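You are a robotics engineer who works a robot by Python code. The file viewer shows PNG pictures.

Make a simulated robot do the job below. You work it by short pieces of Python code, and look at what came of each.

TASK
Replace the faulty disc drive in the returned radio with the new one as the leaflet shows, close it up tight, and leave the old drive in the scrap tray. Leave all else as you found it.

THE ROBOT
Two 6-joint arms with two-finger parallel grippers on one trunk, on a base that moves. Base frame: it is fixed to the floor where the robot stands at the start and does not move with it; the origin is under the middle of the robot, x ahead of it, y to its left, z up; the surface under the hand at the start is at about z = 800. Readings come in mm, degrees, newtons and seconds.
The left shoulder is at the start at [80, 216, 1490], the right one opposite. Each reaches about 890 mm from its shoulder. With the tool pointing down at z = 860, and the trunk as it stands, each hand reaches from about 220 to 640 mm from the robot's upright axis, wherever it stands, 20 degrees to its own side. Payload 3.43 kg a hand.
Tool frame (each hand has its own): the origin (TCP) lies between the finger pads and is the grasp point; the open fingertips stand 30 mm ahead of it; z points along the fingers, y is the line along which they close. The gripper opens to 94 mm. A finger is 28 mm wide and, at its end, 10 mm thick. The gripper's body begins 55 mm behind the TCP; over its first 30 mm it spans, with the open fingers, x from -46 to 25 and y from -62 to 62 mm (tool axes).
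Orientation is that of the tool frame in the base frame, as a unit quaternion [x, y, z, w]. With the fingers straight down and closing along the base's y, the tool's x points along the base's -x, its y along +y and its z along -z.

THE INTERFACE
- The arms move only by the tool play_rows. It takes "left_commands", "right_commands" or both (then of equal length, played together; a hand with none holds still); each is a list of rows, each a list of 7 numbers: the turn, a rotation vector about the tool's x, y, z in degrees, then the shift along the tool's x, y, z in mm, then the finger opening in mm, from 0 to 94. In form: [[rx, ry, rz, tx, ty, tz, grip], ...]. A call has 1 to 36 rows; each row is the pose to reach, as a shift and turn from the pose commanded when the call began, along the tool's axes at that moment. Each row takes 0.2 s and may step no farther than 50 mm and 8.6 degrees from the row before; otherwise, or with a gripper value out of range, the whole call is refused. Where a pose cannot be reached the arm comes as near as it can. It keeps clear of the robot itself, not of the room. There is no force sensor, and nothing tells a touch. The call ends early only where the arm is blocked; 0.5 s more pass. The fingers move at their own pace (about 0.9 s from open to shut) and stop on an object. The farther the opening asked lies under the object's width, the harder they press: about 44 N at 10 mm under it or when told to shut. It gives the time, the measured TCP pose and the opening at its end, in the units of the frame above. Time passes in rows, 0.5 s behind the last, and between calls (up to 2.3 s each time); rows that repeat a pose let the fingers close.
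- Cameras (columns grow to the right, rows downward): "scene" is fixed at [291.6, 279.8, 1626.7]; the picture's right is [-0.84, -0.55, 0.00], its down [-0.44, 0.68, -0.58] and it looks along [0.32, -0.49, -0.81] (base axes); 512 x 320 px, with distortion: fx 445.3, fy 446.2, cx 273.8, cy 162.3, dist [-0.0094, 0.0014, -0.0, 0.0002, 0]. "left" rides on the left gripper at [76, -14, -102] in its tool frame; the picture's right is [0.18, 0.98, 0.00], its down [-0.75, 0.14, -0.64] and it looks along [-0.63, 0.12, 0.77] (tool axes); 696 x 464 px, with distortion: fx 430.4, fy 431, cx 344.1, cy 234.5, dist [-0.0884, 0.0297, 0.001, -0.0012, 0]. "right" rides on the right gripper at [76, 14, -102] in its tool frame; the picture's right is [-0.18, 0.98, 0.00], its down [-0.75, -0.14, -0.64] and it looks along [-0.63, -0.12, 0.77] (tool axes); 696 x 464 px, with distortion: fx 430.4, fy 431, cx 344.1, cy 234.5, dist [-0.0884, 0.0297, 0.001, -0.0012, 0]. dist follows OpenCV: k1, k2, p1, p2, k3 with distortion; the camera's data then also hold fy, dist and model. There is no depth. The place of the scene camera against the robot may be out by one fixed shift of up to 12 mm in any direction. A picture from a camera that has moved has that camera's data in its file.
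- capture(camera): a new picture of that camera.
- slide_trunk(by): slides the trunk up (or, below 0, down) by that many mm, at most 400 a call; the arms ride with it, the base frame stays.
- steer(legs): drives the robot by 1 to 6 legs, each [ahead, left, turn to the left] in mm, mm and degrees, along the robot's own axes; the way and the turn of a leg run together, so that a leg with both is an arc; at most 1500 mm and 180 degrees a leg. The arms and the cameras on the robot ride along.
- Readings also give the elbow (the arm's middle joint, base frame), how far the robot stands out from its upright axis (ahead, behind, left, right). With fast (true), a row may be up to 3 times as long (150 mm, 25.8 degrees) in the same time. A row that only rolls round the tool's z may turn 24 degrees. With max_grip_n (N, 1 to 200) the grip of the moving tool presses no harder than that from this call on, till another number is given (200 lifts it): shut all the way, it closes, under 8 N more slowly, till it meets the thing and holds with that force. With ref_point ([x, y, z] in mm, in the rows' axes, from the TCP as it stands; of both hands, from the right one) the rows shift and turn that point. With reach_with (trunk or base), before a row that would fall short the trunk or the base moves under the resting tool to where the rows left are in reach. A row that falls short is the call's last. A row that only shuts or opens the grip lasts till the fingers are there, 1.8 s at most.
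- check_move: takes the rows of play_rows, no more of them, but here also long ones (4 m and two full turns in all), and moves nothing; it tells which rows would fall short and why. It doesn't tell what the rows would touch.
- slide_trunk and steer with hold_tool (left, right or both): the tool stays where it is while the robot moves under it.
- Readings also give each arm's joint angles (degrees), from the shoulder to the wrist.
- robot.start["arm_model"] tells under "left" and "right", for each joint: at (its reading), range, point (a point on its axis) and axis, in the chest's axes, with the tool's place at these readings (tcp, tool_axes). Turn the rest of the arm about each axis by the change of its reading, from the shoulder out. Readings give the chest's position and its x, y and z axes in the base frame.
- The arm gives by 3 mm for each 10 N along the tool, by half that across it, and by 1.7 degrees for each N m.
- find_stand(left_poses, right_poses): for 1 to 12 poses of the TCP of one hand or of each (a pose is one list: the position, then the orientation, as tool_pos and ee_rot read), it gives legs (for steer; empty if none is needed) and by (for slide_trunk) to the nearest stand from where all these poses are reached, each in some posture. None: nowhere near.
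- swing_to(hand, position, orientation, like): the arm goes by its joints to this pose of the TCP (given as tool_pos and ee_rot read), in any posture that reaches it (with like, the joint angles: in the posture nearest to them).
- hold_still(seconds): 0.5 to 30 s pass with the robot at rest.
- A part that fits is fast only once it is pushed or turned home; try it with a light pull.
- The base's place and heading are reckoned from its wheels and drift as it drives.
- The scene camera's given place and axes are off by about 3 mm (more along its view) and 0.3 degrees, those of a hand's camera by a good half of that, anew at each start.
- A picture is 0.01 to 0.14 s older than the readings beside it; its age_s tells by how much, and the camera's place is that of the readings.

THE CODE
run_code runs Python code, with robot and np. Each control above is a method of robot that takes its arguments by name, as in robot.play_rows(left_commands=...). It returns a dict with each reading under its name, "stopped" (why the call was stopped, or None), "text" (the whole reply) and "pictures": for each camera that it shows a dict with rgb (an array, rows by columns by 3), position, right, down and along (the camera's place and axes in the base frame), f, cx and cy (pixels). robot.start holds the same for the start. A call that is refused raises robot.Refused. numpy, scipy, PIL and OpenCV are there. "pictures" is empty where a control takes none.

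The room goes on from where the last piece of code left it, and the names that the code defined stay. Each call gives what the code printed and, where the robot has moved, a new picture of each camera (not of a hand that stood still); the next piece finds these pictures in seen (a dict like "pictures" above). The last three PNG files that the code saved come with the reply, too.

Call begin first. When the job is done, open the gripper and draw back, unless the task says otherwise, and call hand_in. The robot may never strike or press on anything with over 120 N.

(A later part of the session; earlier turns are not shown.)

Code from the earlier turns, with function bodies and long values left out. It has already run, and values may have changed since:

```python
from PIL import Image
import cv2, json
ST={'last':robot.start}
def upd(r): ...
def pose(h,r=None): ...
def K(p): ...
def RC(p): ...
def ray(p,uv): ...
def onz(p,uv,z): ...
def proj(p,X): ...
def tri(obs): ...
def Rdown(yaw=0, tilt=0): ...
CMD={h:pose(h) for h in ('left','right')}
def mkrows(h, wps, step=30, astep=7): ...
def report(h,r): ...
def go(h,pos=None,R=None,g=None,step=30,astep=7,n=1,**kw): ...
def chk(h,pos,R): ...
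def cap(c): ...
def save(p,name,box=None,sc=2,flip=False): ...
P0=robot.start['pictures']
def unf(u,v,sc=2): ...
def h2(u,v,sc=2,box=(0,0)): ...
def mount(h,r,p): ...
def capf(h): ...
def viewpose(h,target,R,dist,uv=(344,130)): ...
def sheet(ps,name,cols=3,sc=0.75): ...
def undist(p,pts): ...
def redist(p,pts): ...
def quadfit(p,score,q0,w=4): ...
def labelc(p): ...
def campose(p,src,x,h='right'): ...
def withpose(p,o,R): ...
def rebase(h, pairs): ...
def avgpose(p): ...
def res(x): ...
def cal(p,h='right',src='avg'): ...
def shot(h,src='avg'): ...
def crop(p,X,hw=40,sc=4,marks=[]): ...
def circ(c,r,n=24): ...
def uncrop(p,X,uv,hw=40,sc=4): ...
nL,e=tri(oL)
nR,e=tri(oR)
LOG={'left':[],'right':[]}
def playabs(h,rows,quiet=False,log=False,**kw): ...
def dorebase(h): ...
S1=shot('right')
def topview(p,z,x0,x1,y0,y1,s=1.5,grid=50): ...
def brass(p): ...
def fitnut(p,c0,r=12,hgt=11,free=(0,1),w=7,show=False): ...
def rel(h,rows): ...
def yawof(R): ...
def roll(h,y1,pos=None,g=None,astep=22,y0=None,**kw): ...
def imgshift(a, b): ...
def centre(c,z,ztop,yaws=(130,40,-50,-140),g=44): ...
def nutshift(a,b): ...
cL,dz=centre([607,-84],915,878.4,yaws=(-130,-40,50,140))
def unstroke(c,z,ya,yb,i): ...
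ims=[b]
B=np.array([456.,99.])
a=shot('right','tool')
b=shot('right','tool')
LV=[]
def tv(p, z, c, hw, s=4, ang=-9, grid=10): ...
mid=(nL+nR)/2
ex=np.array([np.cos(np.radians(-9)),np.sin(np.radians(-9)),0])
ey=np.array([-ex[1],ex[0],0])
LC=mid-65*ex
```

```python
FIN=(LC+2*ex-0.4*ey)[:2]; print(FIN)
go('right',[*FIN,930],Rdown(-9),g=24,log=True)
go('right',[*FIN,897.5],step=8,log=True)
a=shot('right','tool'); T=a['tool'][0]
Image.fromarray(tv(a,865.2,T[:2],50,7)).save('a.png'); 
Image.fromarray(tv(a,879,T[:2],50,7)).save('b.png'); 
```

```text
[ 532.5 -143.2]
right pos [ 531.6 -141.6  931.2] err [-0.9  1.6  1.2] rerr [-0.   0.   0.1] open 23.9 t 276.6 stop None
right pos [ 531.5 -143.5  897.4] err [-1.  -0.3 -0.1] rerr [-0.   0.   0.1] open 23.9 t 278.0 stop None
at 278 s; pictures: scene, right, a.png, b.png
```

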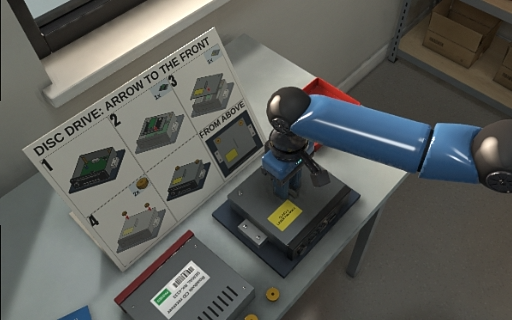

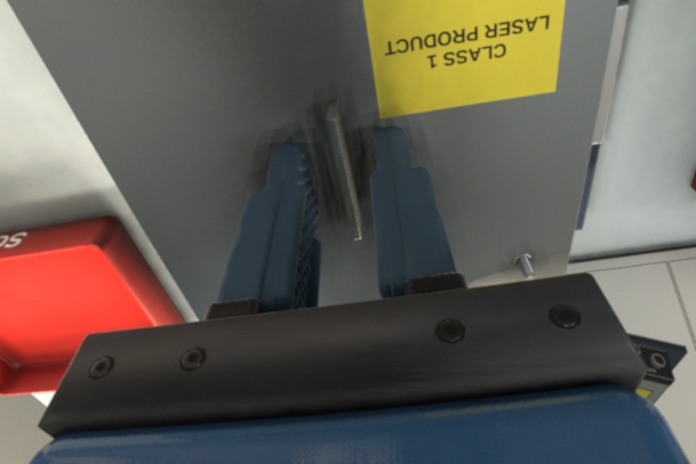

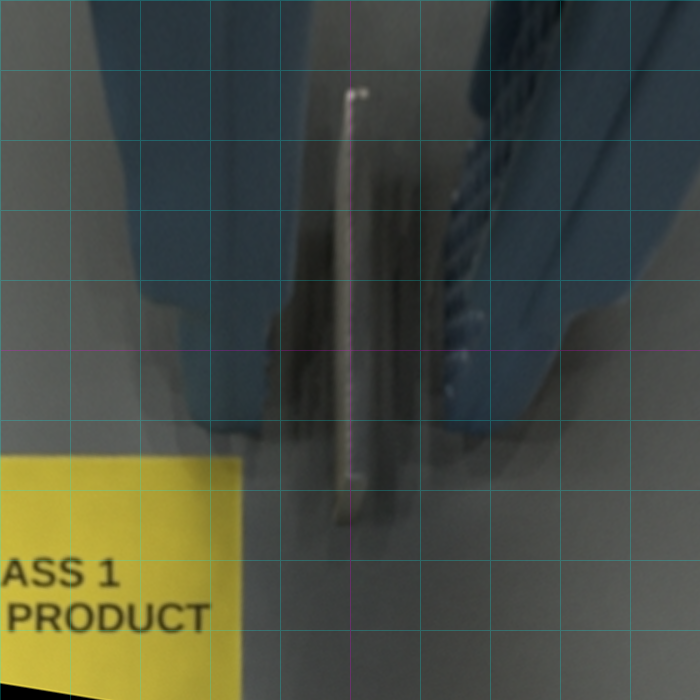

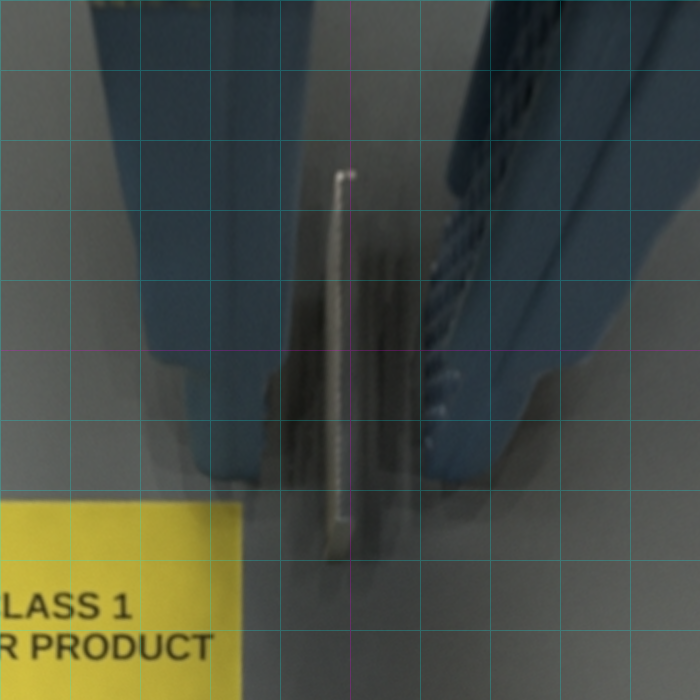

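```python
FIN=FIN+0.5*ey[:2]
go('right',[*FIN,897.3]); go('right',g=0)
LID0=shot('right','tool'); ims=[LID0]
for z in (899,901,903,905,907,909,911,914,918):
    go('right',[*FIN,z]); ims.append(shot('right','tool'))
    if pose('right')[0][2]<z-3.5: break
sheet([q['rgb'][0:320] for q in ims[::2]+[ims[-1]]],'a.png',2,1)
```

```text
right pos [ 534.  -143.1  897.8] err [ 1.4 -0.4  0.5] rerr [-0.   0.   0.1] open 23.9 t 278.5 stop None
right pos [ 532.9 -143.4  899.1] err [ 0.3 -0.7  1.8] rerr [-0.   0.   0.1] open 2.2 t 279.3 stop None
right pos [ 532.9 -143.4  899.1] err [ 0.3 -0.7  0.1] rerr [-0.   0.   0.1] open 2.4 t 279.6 stop None
right pos [ 533.5 -143.2  899.8] err [ 0.9 -0.5 -1.2] rerr [-0.   0.   0.1] open 2.4 t 280.1 stop None
right pos [ 531.9 -144.3  901.4] err [-0.7 -1.6 -1.6] rerr [-0.   0.   0.1] open 2.4 t 280.8 stop None
right pos [ 532.7 -143.7  904.9] err [ 0.1 -1.  -0.1] rerr [-0.   0.   0.1] open 2.4 t 281.2 stop None
right pos [ 532.  -142.9  906.7] err [-0.6 -0.2 -0.3] rerr [-0.   0.   0.1] open 2.4 t 281.7 stop None
right pos [ 533.5 -142.1  908.5] err [ 0.9  0.6 -0.5] rerr [-0.   0.   0.1] open 2.4 t 282.2 stop None
right pos [ 532.1 -142.7  910.8] err [-0.5  0.  -0.2] rerr [-0.   0.   0.1] open 2.4 t 282.7 stop None
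right pos [ 532.1 -143.   914.5] err [-0.5 -0.3  0.5] rerr [-0.   0.   0.1] open 2.4 t 283.2 stop None
right pos [ 532.8 -142.7  917.8] err [ 0.2  0.  -0.2] rerr [-0.   0.   0.1] open 2.4 t 283.6 stop None
at 284 s; pictures: scene, right, a.png
```

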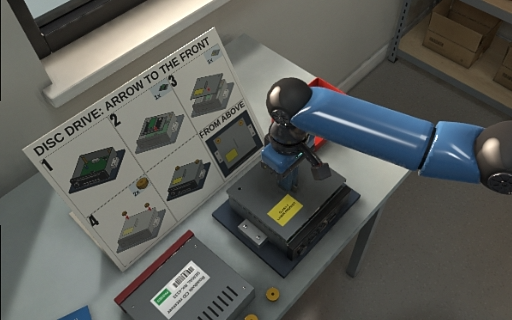

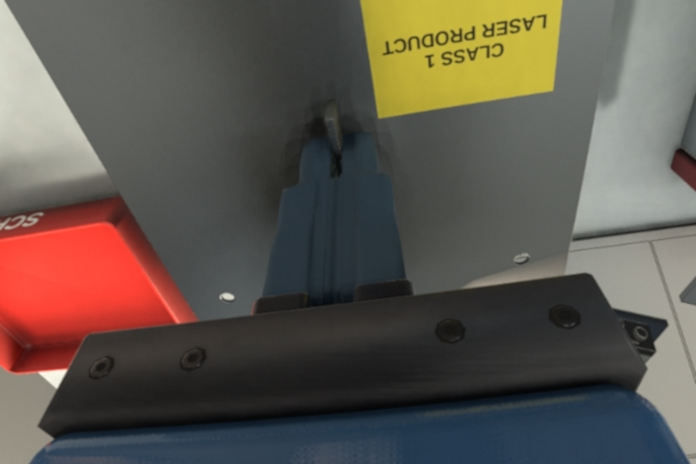

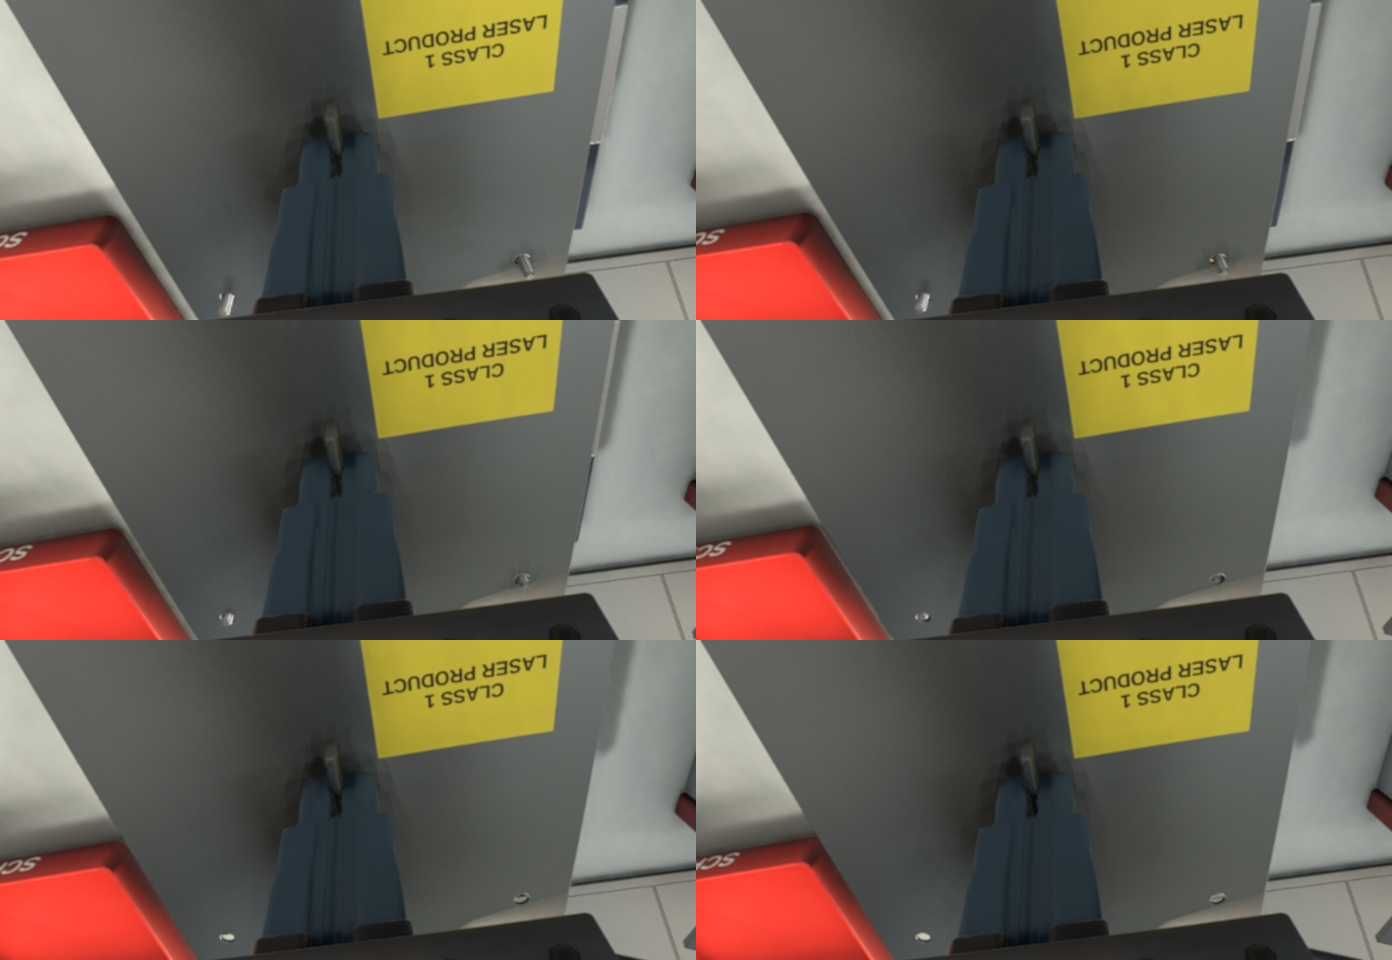

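```python
LIDREF=dict(zip((897.3,899,901,903,905,907,909,911,914,918),ims))
go('right',[*FIN,940],step=8)
LP=(LC-50*ex-237*ey)[:2]; print(LP)
go('right',[*LP,940],step=15)
go('right',[*LP,880],step=12)
a=shot('right'); SC=cap('scene')
Image.fromarray(topview(SC,848,300,700,-550,-100,2,50)).save('a.png')
save(SC,'b.png',(200,60,460,300),4)
```

```text
right pos [ 533.1 -143.9  940.7] err [ 0.5 -1.2  0.7] rerr [-0.   0.   0.1] open 2.4 t 284.5 stop None
[ 444.1 -368.8]
right pos [ 445.1 -368.6  940.7] err [1.  0.2 0.7] rerr [-0.   0.   0.1] open 2.4 t 288.3 stop None
right pos [ 445.5 -368.2  880.1] err [1.4 0.6 0.1] rerr [-0.   0.   0.1] open 2.4 t 289.7 stop None
at 290 s; pictures: scene, right, a.png, b.png
```

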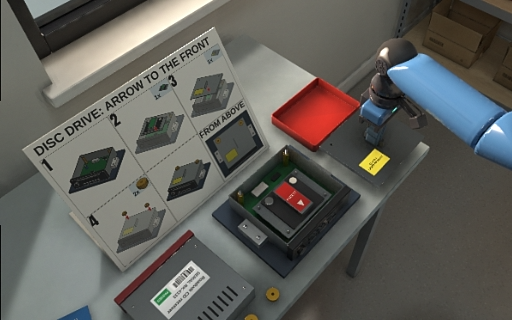

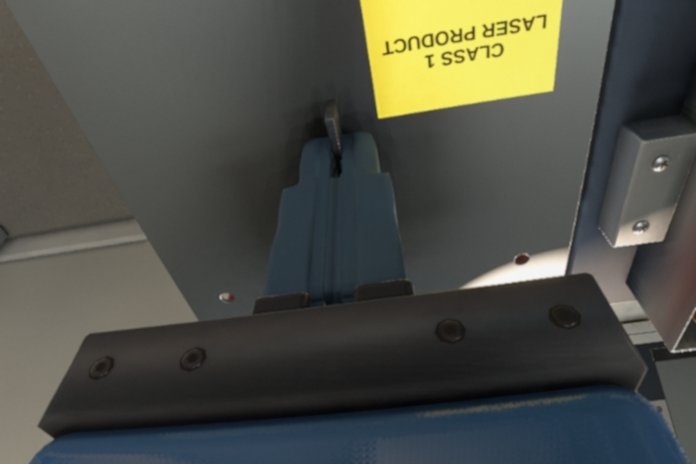

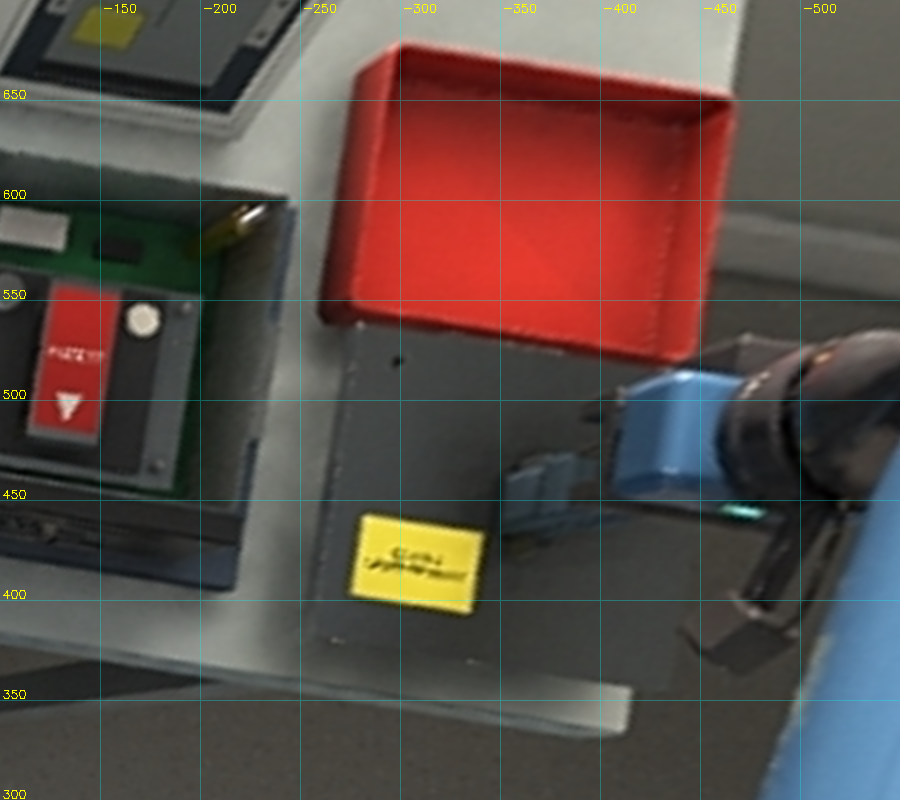

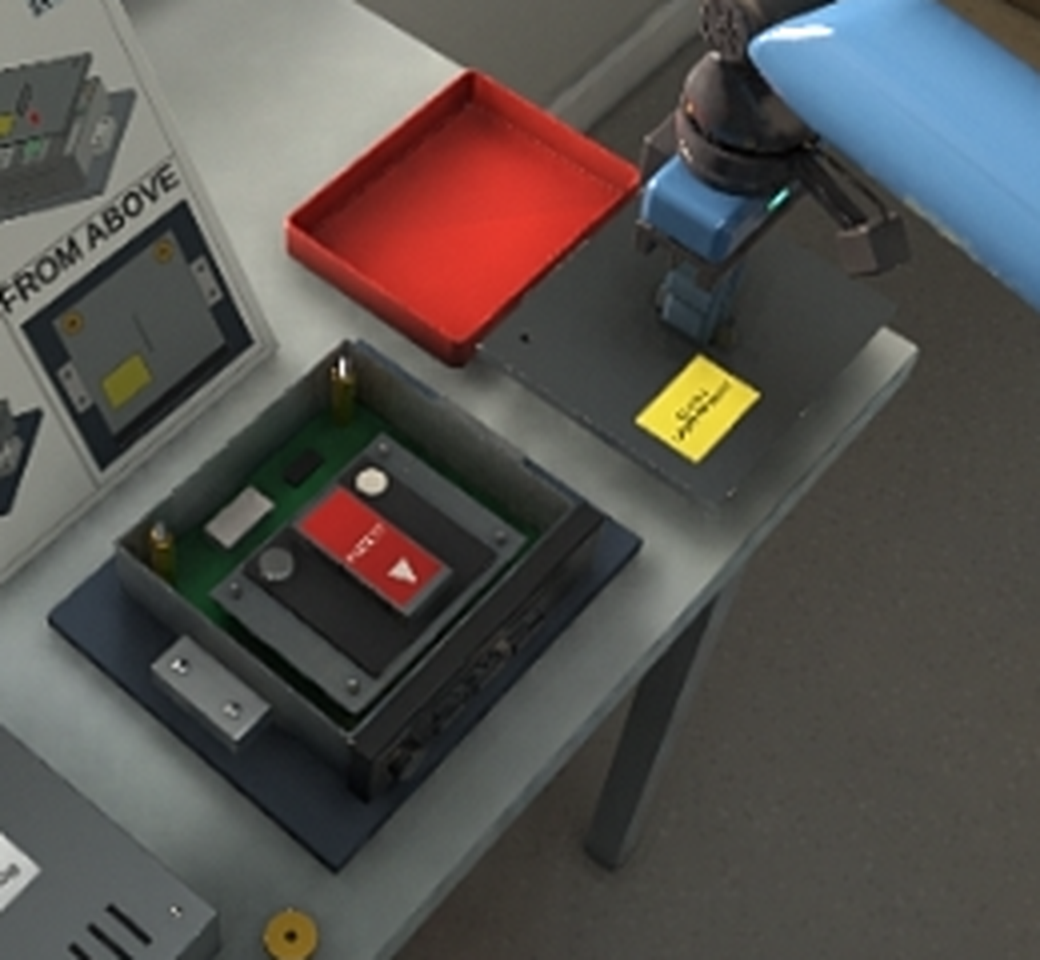

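```python
go('right',[*LP,866],step=6); go('right',[*LP,852],step=5)
for z in (848,846,844,842,840,838,836,834):
    go('right',[*LP,z])
    if pose('right')[0][2]-z>2.3: break
a=shot('right'); SC=cap('scene'); save(SC,'b.png',(260,60,460,240),4)
```

```text
right pos [ 444.7 -369.1  866.1] err [ 0.6 -0.3  0.1] rerr [-0.   0.   0.1] open 2.4 t 290.8 stop None
right pos [ 446.  -368.9  850.8] err [ 1.9 -0.1 -1.2] rerr [-0.   0.   0.1] open 2.4 t 291.7 stop None
right pos [ 444.4 -368.3  846.4] err [ 0.3  0.5 -1.6] rerr [-0.   0.   0.1] open 2.4 t 292.1 stop None
right pos [ 444.9 -369.7  845.1] err [ 0.8 -0.9 -0.9] rerr [-0.   0.   0.1] open 2.4 t 292.6 stop None
right pos [ 445.  -367.1  843.9] err [ 0.9  1.7 -0.1] rerr [-0.   0.   0.1] open 2.4 t 293.0 stop None
right pos [ 445.  -367.1  843.9] err [0.9 1.7 1.9] rerr [-0.   0.   0.1] open 2.4 t 293.5 stop None
right pos [ 445.  -367.1  843.9] err [0.9 1.7 3.9] rerr [-0.   0.   0.1] open 2.4 t 293.9 stop None
at 294 s; pictures: scene, right, b.png
```

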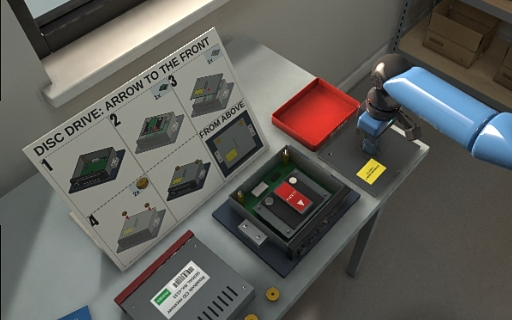

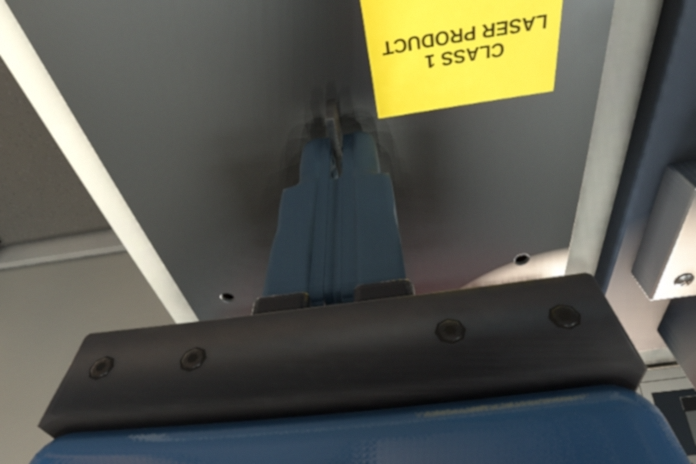

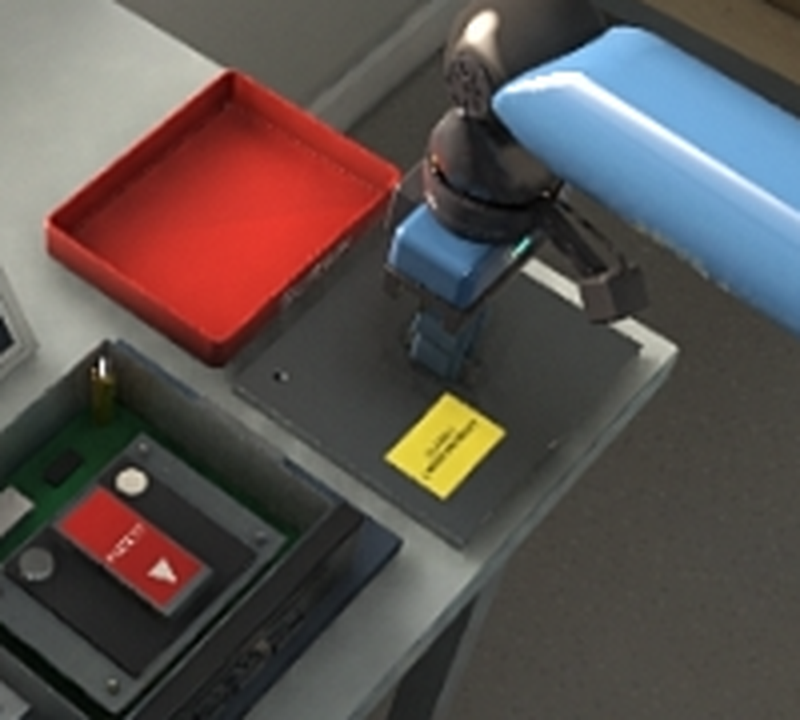

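```python
go('right',[*LP,843.5]); LIDT0=shot('right','tool'); go('right',g=24,n=4); LIDT1=shot('right','tool')
go('right',[*LP,880],step=10); go('right',[*LP,950],g=94)
DV=[]; LOG['right']=[]
for pos,y in [([500,-140,960],-9),([540,-140,940],-9),([520,-110,930],81),([520,-150,930],150),([520,-165,930],-99),([485,-135,930],-9)]:
    roll('right',y,pos=pos,log=True); DV.append(shot('right','tool'))
sheet(DV,'a.png',2,1)
```

```text
right pos [ 444.8 -367.6  843.9] err [0.7 1.2 0.4] rerr [-0.   0.   0.1] open 2.4 t 294.4 stop None
right pos [ 445.  -367.7  843.1] err [ 0.9  1.1 -0.4] rerr [-0.   0.   0.1] open 24.3 t 295.8 stop None
right pos [ 444.7 -369.   879.7] err [ 0.6 -0.2 -0.3] rerr [-0.  -0.1  0.1] open 24.3 t 297.0 stop None
right pos [ 445.1 -369.6  950.6] err [ 1.  -0.8  0.6] rerr [ 0.1 -0.1  0.1] open 94.2 t 298.3 stop None
right pos [ 502.2 -141.1  960.5] err [ 2.2 -1.1  0.5] rerr [ 0.2 -0.1  0.1] open 94.2 t 301.0 stop None
right pos [ 540.3 -139.8  937.6] err [ 0.3  0.2 -2.4] rerr [ 0.1 -0.   0.1] open 94.2 t 302.0 stop None
right pos [ 520.  -111.1  931. ] err [ 0.  -1.1  1. ] rerr [ 0.2 -0.  -0.4] open 94.2 t 304.8 stop None
right pos [ 521.7 -150.3  929.3] err [ 1.7 -0.3 -0.7] rerr [ 0.1 -0.1 -0.5] open 94.2 t 307.1 stop None
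right pos [ 521.5 -165.9  930.6] err [ 1.5 -0.9  0.6] rerr [0.2 0.1 0.1] open 94.2 t 313.8 stop None
right pos [ 486.4 -135.5  929.7] err [ 1.4 -0.5 -0.3] rerr [ 0.1 -0.2 -0.3] open 94.2 t 316.6 stop None
at 317 s; pictures: scene, right, a.png
```

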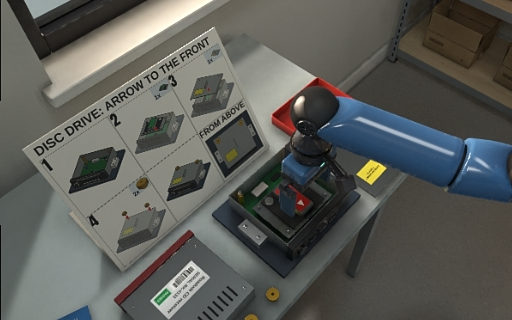

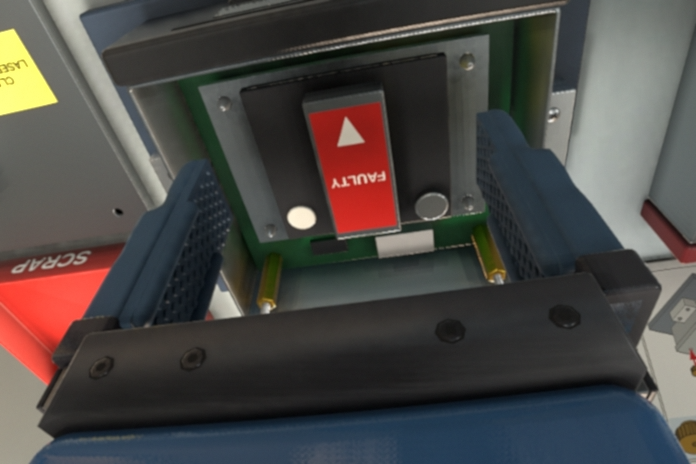

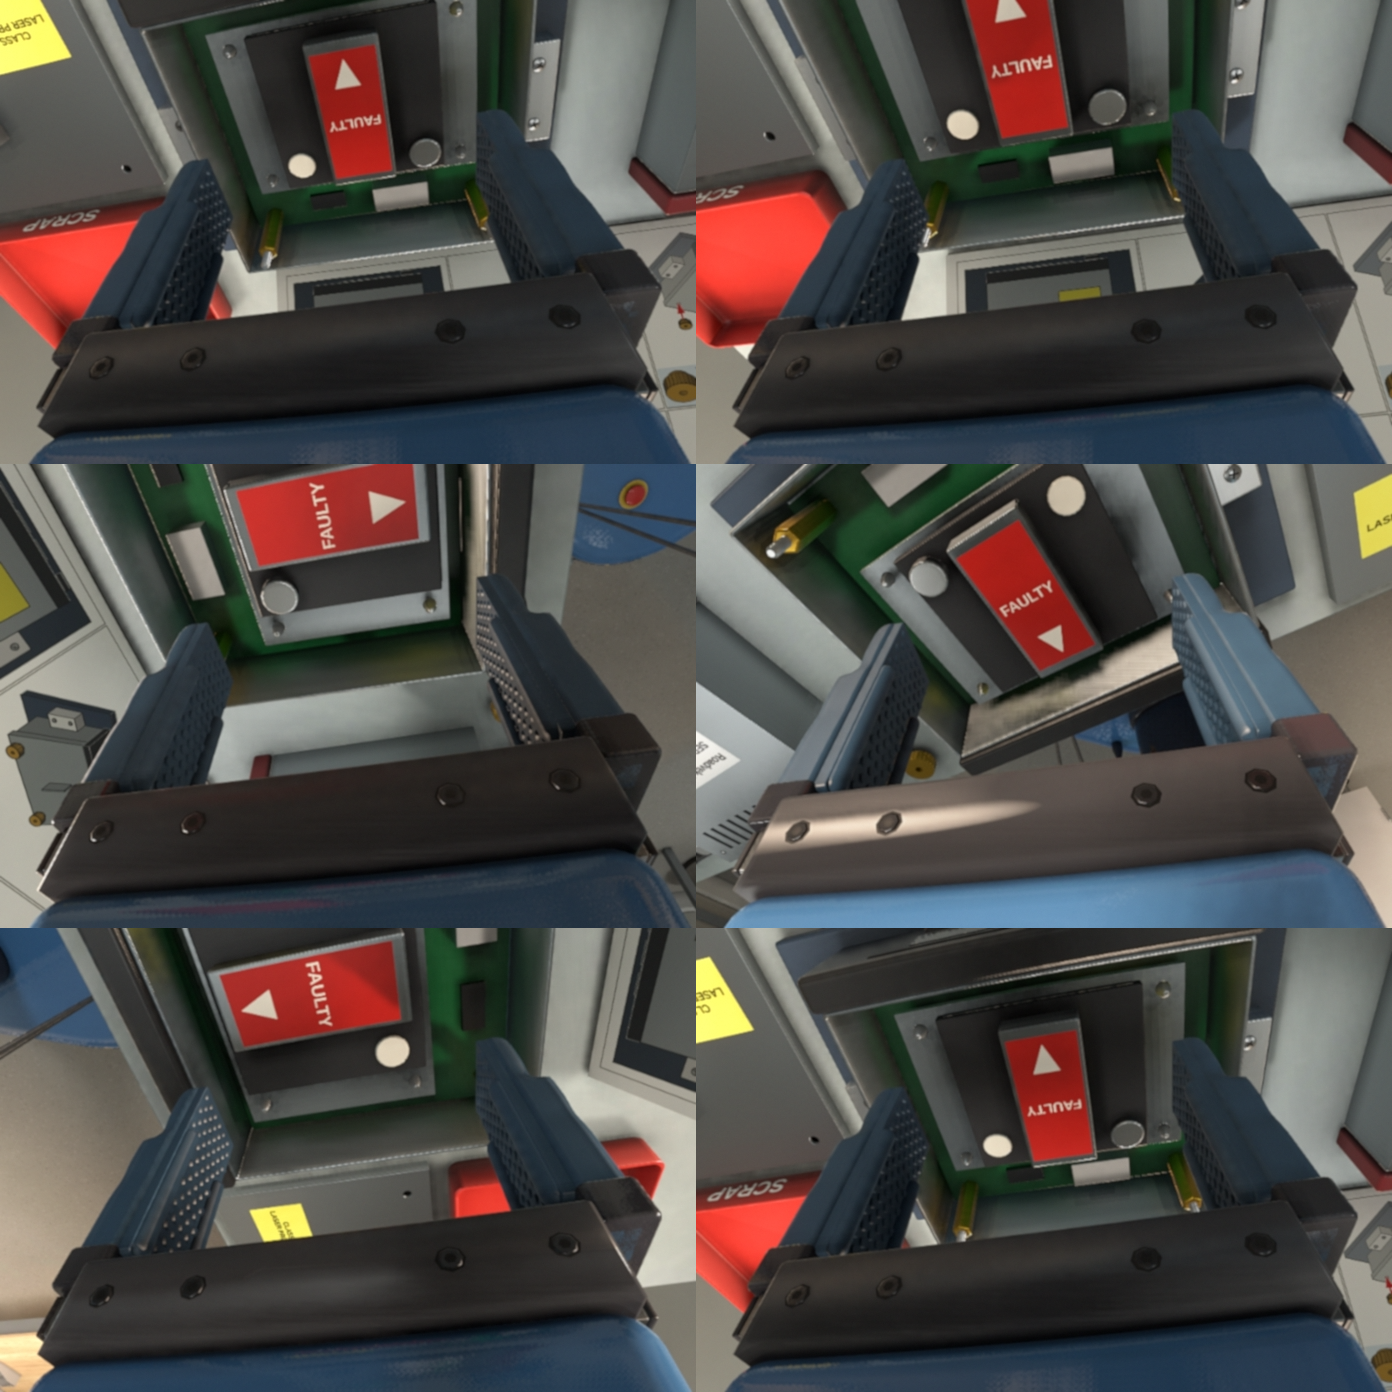

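```python
def colq(p,kind,zg):
    im=p['rgb'].astype(float); s=im.sum(2)+30
    s=(im[...,0]-(im[...,1]+im[...,2])/2)/s if kind=='red' else (im[...,1]-(im[...,0]+im[...,2])/2)/s
    return s
def findq(p,kind,Wguess,w=6):
    s=colq(p,kind,0); q=proj(p,Wguess)
    q=quadfit(p,s,q,w); q=quadfit(p,s,q,4); q=quadfit(p,s,q,3); return q
g=[tri([(DV[0],a_),(DV[5],(b_[0]-696,b_[1]-928)),(DV[3],(c_[0]-696,c_[1]-464))])[0] for a_,b_,c_ in [((308,55),(1004,1039),(1092,645)),((373,45),(1080,1031),(1041,672)),((390,171),(1092,1153),(955,560)),((337,178),(1035,1160),(1014,516))]]
g=np.array(g); print(g)
use=[0,3,5]
qs=[findq(DV[i],'red',g) for i in use]
OLDL=np.array([tri([(DV[i],q[k]) for i,q in zip(use,qs)])[0] for k in range(4)]); print(OLDL, OLDL.mean(0))
def rf(X): X=np.atleast_2d(X)-[LC[0],LC[1],0]; return np.c_[X@ex,X@ey,X[:,2]]
print(rf(OLDL))
def S(i,u,v): return (DV[i],(u-696*(i%2),v-464*(i//2)))
pts={'plate FL':[S(2,450,614),S(3,976,707),S(5,1185,963)],'plate FR':[S(0,206,33),S(4,246,1124),S(5,895,1013)],'plate BL':[S(2,264,644),S(3,860,570),S(0,477,163)],'plate BR':[S(0,262,194),S(4,435,1095),S(1,921,161),S(5,955,1171)],
'pin FL':[S(0,457,9),S(2,429,604),S(3,982,689),S(5,1163,990)],'pin FR':[S(0,230,51),S(4,266,1106),S(5,921,1032)],'pin BL':[S(0,459,151),S(2,279,629),S(3,886,580),S(1,1149,110)],'pin BR':[S(0,272,182),S(4,415,1081),S(1,933,146),S(5,965,1158)],
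'disc R':[S(0,301,166),S(1,963,124),S(3,1066,496),S(4,392,1051),S(5,997,1146)],'disc L':[S(0,425,154),S(1,1107,107),S(2,279,598),S(3,928,577),S(5,1128,1135)],
'body FR':[S(0,245,37),S(4,244,1095),S(5,936,1018)],'body FL':[S(2,441,590),S(5,1141,983)]}
for k,o in pts.items():
    X,e=tri(o); print(k,X,rf(X)[0],e)
sheet([tv(DV[i],OLDL[:,2].mean(),OLDL.mean(0),60,4) for i in range(6)],'a.png',3,1)
```

```text
[[ 479.5 -149.8  857.8]
 [ 484.9 -119.2  859.7]
 [ 552.9 -130.6  859.5]
 [ 549.6 -161.1  856.4]]
[[ 479.9 -150.5  858.2]
 [ 485.  -119.5  858.1]
 [ 553.3 -130.2  858.3]
 [ 548.2 -161.7  858.5]] [ 516.6 -140.5  858.3]
[[-48.8 -15.9 858.2]
 [-48.6  15.6 858.1]
 [ 20.5  15.7 858.3]
 [ 20.4 -16.2 858.5]]
plate FL [478.  -65.5 839.1] [-64.   67.9 839.1] [2.35, 2.25, 0.27]
plate FR [ 455.  -195.1  846.7] [-66.4 -63.8 846.7] [1.26, 0.24, 1.38]
plate BL [576.5 -82.9 840.2] [ 36.   66.  840.2] [0.63, 0.17, 0.67]
plate BR [ 554.2 -214.8  839.8] [ 34.6 -67.7 839.8] [1.25, 0.92, 1.39, 0.87]
pin FL [486.7 -77.6 841. ] [-53.5  57.3 841. ] [0.75, 0.63, 0.63, 0.59]
pin FR [ 468.2 -190.3  842.2] [-54.1 -56.9 842.2] [0.72, 0.66, 1.38]
pin BL [564.1 -90.9 842.8] [ 25.   56.2 842.8] [0.98, 1.02, 1.32, 0.35]
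pin BR [ 546.8 -203.5  841.1] [ 25.5 -57.7 841.1] [2.01, 0.37, 1.2, 0.9]
disc R [ 539.9 -180.5  846.8] [ 15.2 -36.1 846.8] [1.66, 1.2, 0.62, 0.35, 0.87]
disc L [ 553.6 -110.2  850.3] [ 17.7  35.5 850.3] [1.58, 1.3, 0.6, 0.48, 1.11]
body FR [ 463.1 -177.9  848.3] [-61.1 -45.5 848.3] [1.02, 0.28, 1.21]
body FL [479.1 -86.1 844.7] [-59.7  47.7 844.7] [0.36, 0.36]
at 317 s; pictures: a.png
```

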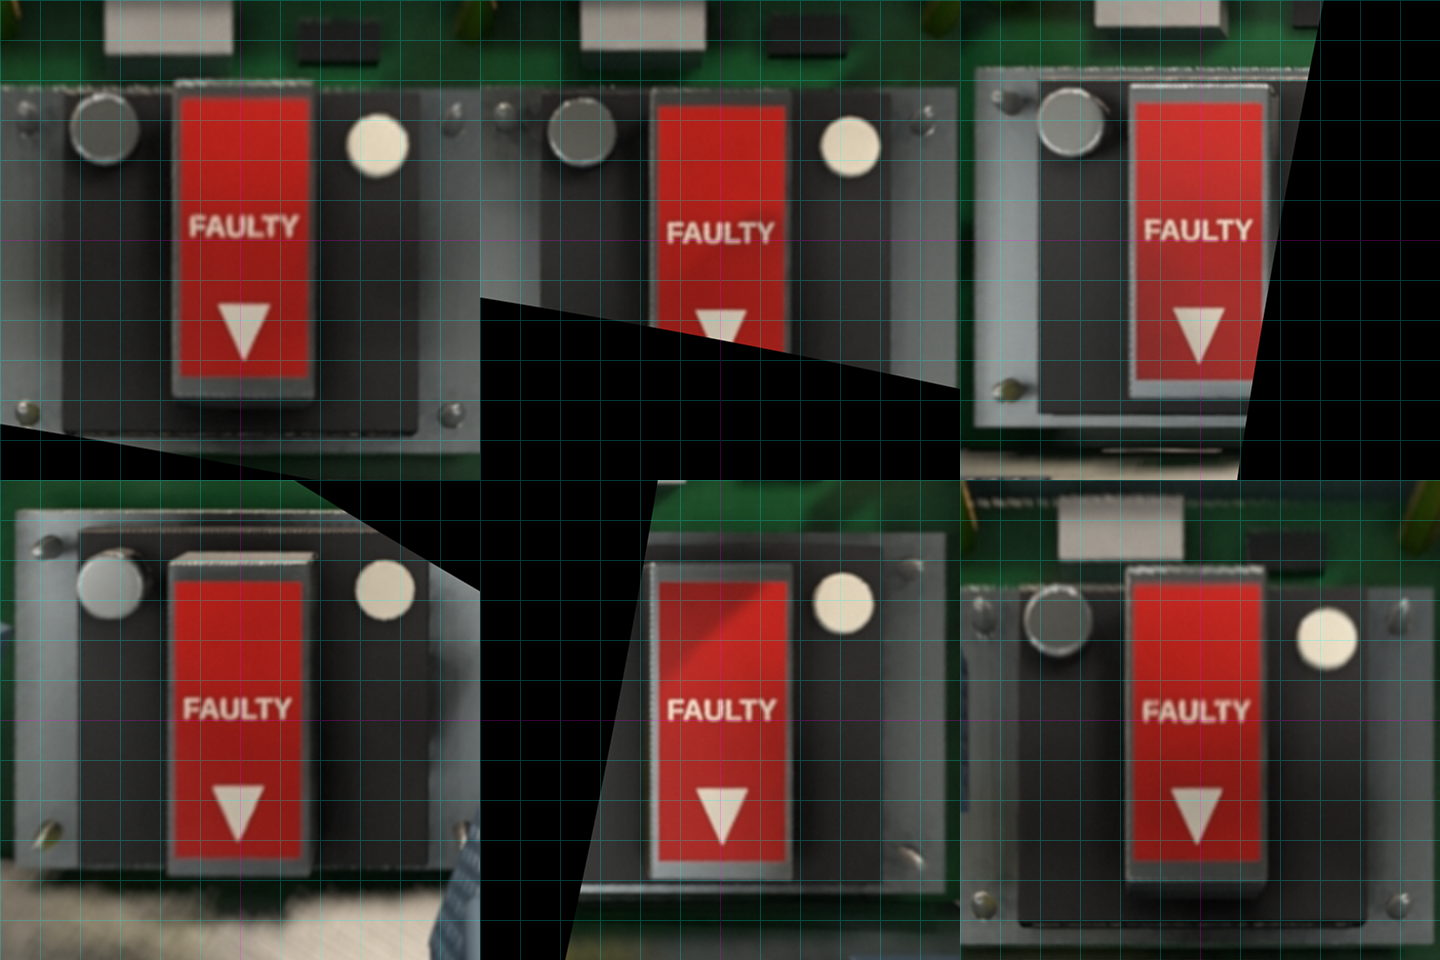

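```python
dorebase('right')
DC=OLDL.mean(0)[:2]
go('right',[*DC,915],Rdown(-9),g=54); go('right',[*DC,878.5],step=8)
a=shot('right','tool'); Image.fromarray(tv(a,858.3,a['tool'][0],60,5)).save('b.png')
```

```text
dR [-0.03, -0.04, 0.16] resid [0.75, 0.45, 1.14]
right pos [ 516.  -140.3  915.5] err [-0.6  0.2  0.5] rerr [ 0.1 -0.2 -0.2] open 54.0 t 317.7 stop None
right pos [ 517.  -140.2  877.6] err [ 0.4  0.3 -0.9] rerr [ 0.1 -0.1 -0.2] open 54.0 t 319.2 stop None
at 319 s; pictures: scene, right, b.png
```

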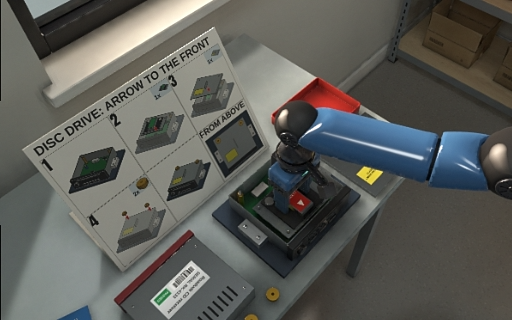

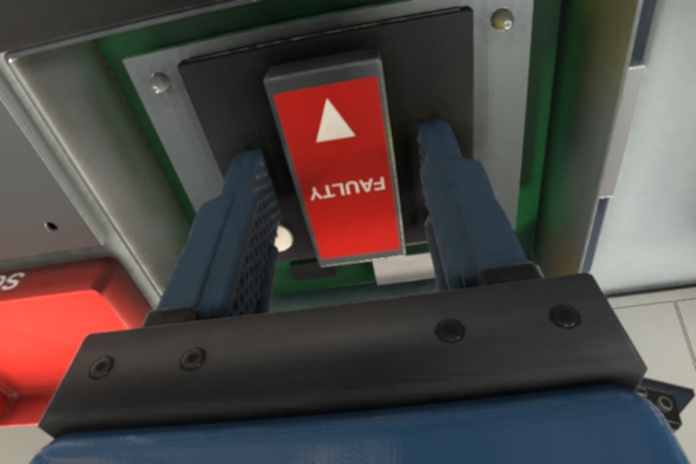

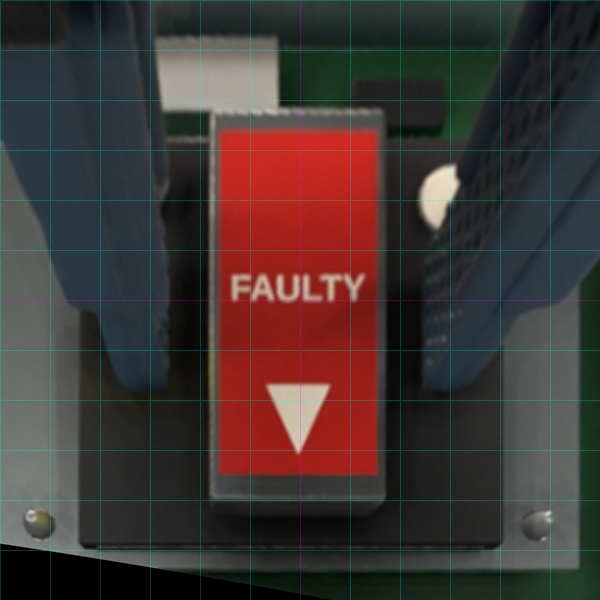

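```python
DC=DC+0.3*ey[:2]
go('right',[*DC,878.5]); go('right',g=0)
OLD0=shot('right','tool'); ims=[OLD0]
for z in (880,882,884,886,888,890,892):
    go('right',[*DC,z]); ims.append(shot('right','tool'))
    if pose('right')[0][2]<z-9: break
sheet([q['rgb'][0:320] for q in ims],'a.png',2,1)
```

```text
right pos [ 516.9 -140.2  877.8] err [ 0.2 -0.  -0.7] rerr [ 0.1 -0.2 -0.2] open 54.0 t 319.4 stop None
right pos [ 517.1 -140.2  877.8] err [ 0.4 -0.  -0.7] rerr [ 0.1 -0.1 -0.2] open 35.3 t 320.4 stop None
right pos [ 516.8 -139.1  880.8] err [0.1 1.1 0.8] rerr [ 0.1 -0.1 -0.2] open 35.3 t 321.5 stop None
right pos [ 516.1 -140.1  883. ] err [-0.6  0.1  1. ] rerr [ 0.1 -0.1 -0.2] open 35.3 t 322.1 stop None
right pos [ 515.9 -140.6  883.9] err [-0.8 -0.4 -0.1] rerr [ 0.1 -0.1 -0.2] open 35.3 t 322.7 stop None
right pos [ 515.8 -139.2  885.8] err [-0.9  1.  -0.2] rerr [ 0.1 -0.2 -0.2] open 35.3 t 323.2 stop None
right pos [ 516.1 -139.3  889.1] err [-0.6  0.9  1.1] rerr [ 0.1 -0.1 -0.2] open 35.3 t 323.8 stop None
right pos [ 515.4 -140.3  890.8] err [-1.3 -0.1  0.8] rerr [ 0.1 -0.1 -0.2] open 35.3 t 324.2 stop None
right pos [ 514.6 -138.3  891.9] err [-2.1  1.9 -0.1] rerr [ 0.1 -0.1 -0.2] open 35.3 t 325.5 stop None
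at 326 s; pictures: scene, right, a.png
```

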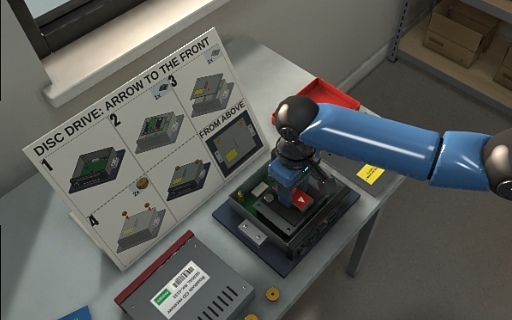

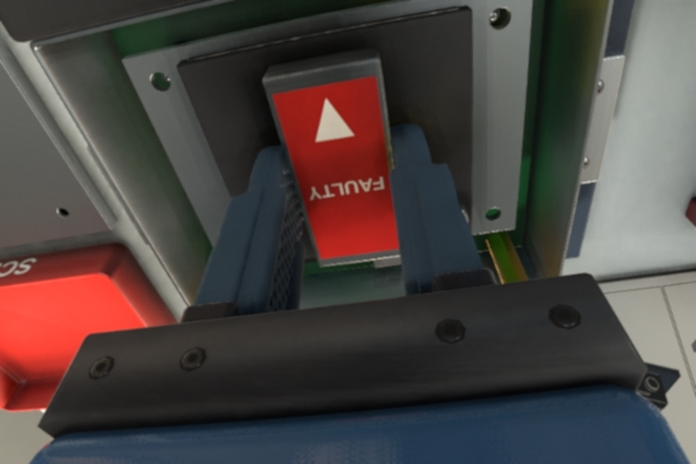

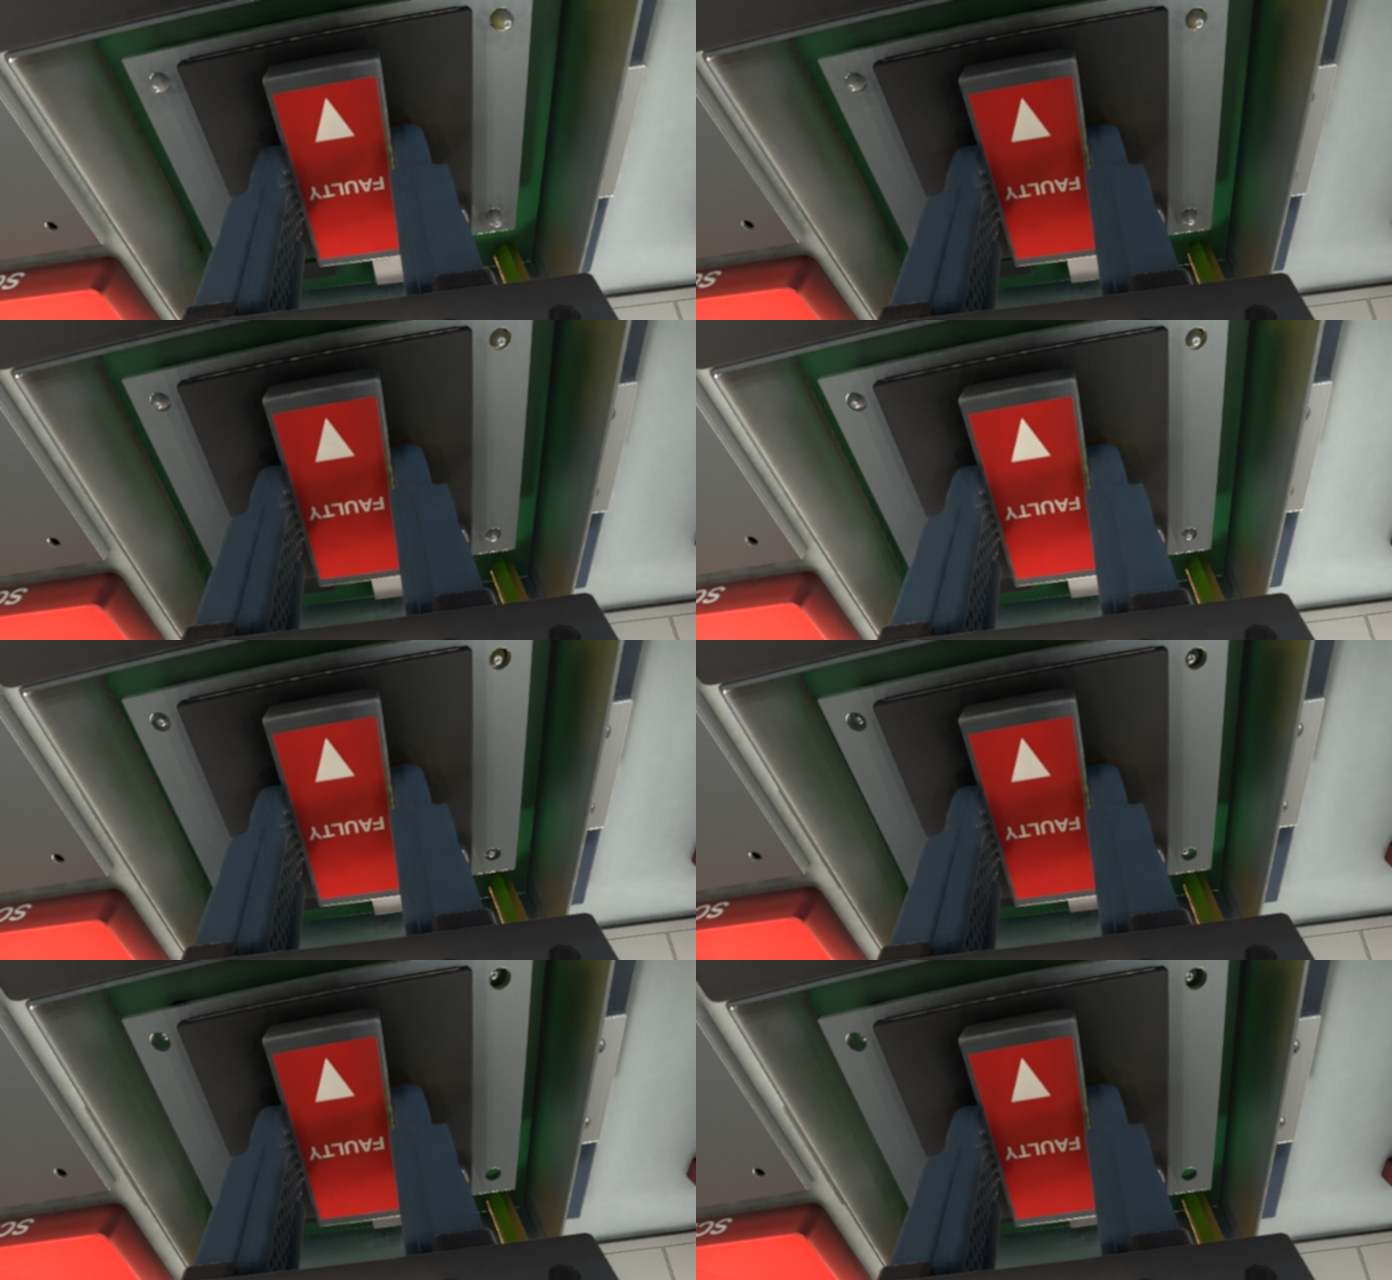

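```python
OLDREF=dict(zip((878.5,880,882,884,886,888,890,892),ims))
go('right',[*DC,910],step=5); go('right',[*DC,960],step=10)
p0=cal(P0['right'],'right','pic')
X,e=tri([(p0,(430,117)),(S1,(410,229)),(LV[1],(925-696,178))]); print(X,e)
zt=X[2]
cs=np.array([onz(p0,uv,zt) for uv in [(127,124),(432,113),(416,284)]]); print(cs,rf(cs))
TC=((cs[0]+cs[2])/2)[:2]; print(TC)
SC=cap('scene'); save(SC,'b.png',(200,60,460,300),4)
print(chk('right',[*TC,960],Rdown(-9)),chk('right',[*TC,845],Rdown(-9)))
```

```text
right pos [ 515.6 -139.6  910. ] err [-1.1  0.6  0. ] rerr [ 0.1 -0.1 -0.2] open 35.3 t 326.7 stop None
right pos [ 516.8 -140.5  958.5] err [ 0.1 -0.3 -1.5] rerr [ 0.1 -0.1 -0.2] open 35.3 t 328.1 stop None
[ 558.7 -296.6  821.3] [1.84, 0.61, 2.42]
[[ 527.  -474.9  821.3]
 [ 554.4 -295.2  821.3]
 [ 696.1 -315.7  821.3]] [[  48.5 -328.9  821.3]
 [  47.4 -147.1  821.3]
 [ 190.6 -145.1  821.3]]
[ 611.6 -395.3]
every row is in reach right hand would fall short: row 1 (row 1: the arm is stretched; short by 44.0 mm and 0.0 degrees; the last pose is in reach with the trunk moved by -150.0 mm; with reach_with the robot looks for a place from which the rows are in reach)
at 328 s; pictures: scene, right, b.png
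```

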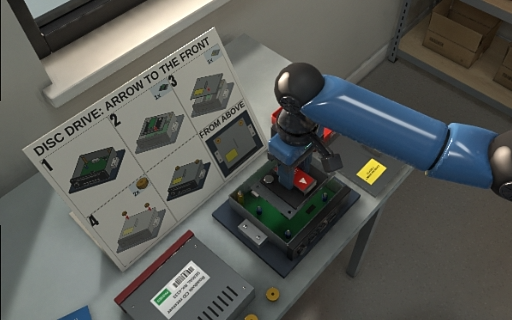

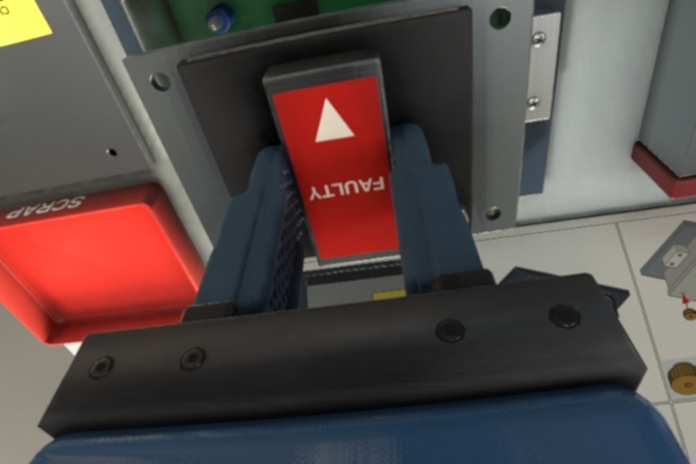

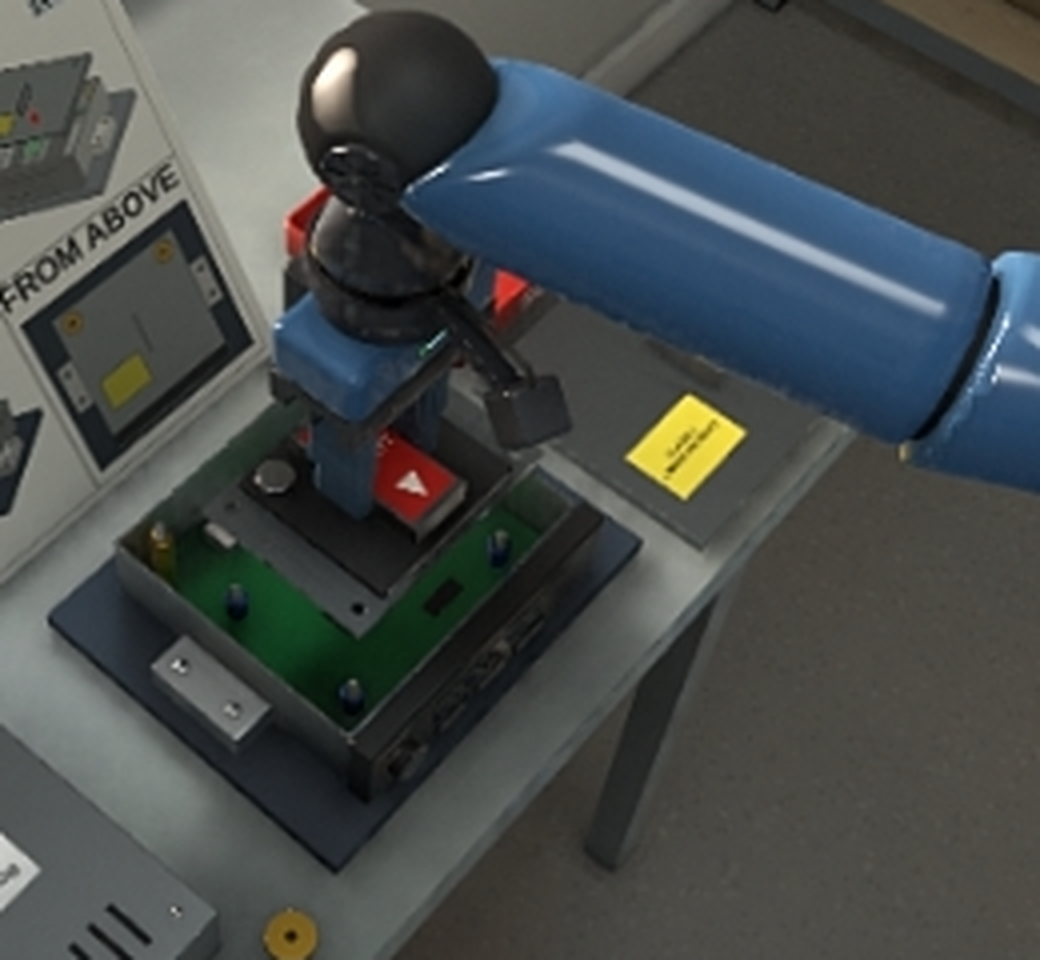

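```python
TC=(LC+117*ex-237*ey)[:2]
go('right',[*DC,975]); go('right',[*TC,985],step=18)
def slide(by):
    z0=ST['last']['chest position'][2]; r=upd(robot.slide_trunk(by=by)); dz=r['chest position'][2]-z0; print('chest',r['chest position'],dz,r['stopped'])
    for h in CMD:
        CMD[h]=(CMD[h][0]+[0,0,by],CMD[h][1]); LOG[h]=[]; report(h,r)
slide(-100)
a=shot('right'); SC=cap('scene'); save(SC,'b.png',(240,40,440,220),4)
```

```text
right pos [ 515.5 -140.5  973.9] err [-1.2 -0.3 -1.1] rerr [ 0.1 -0.1 -0.2] open 35.3 t 328.7 stop None
right pos [ 607.9 -395.2  984.6] err [-1.2 -0.3 -0.4] rerr [ 0.1 -0.1 -0.2] open 35.3 t 332.5 stop None
chest [0.2, -0.5, 1392.1] -98.5 None
left pos [481.4 339.9 900.6] err [ 1.4 -0.1  0.6] rerr [0.  0.3 0. ] open 94.0 t 334.3 stop None
right pos [ 606.9 -394.9  885.4] err [-2.2 -0.   0.4] rerr [ 0.1 -0.1 -0.2] open 35.3 t 334.3 stop None
at 334 s; pictures: scene, right, left, b.png
```

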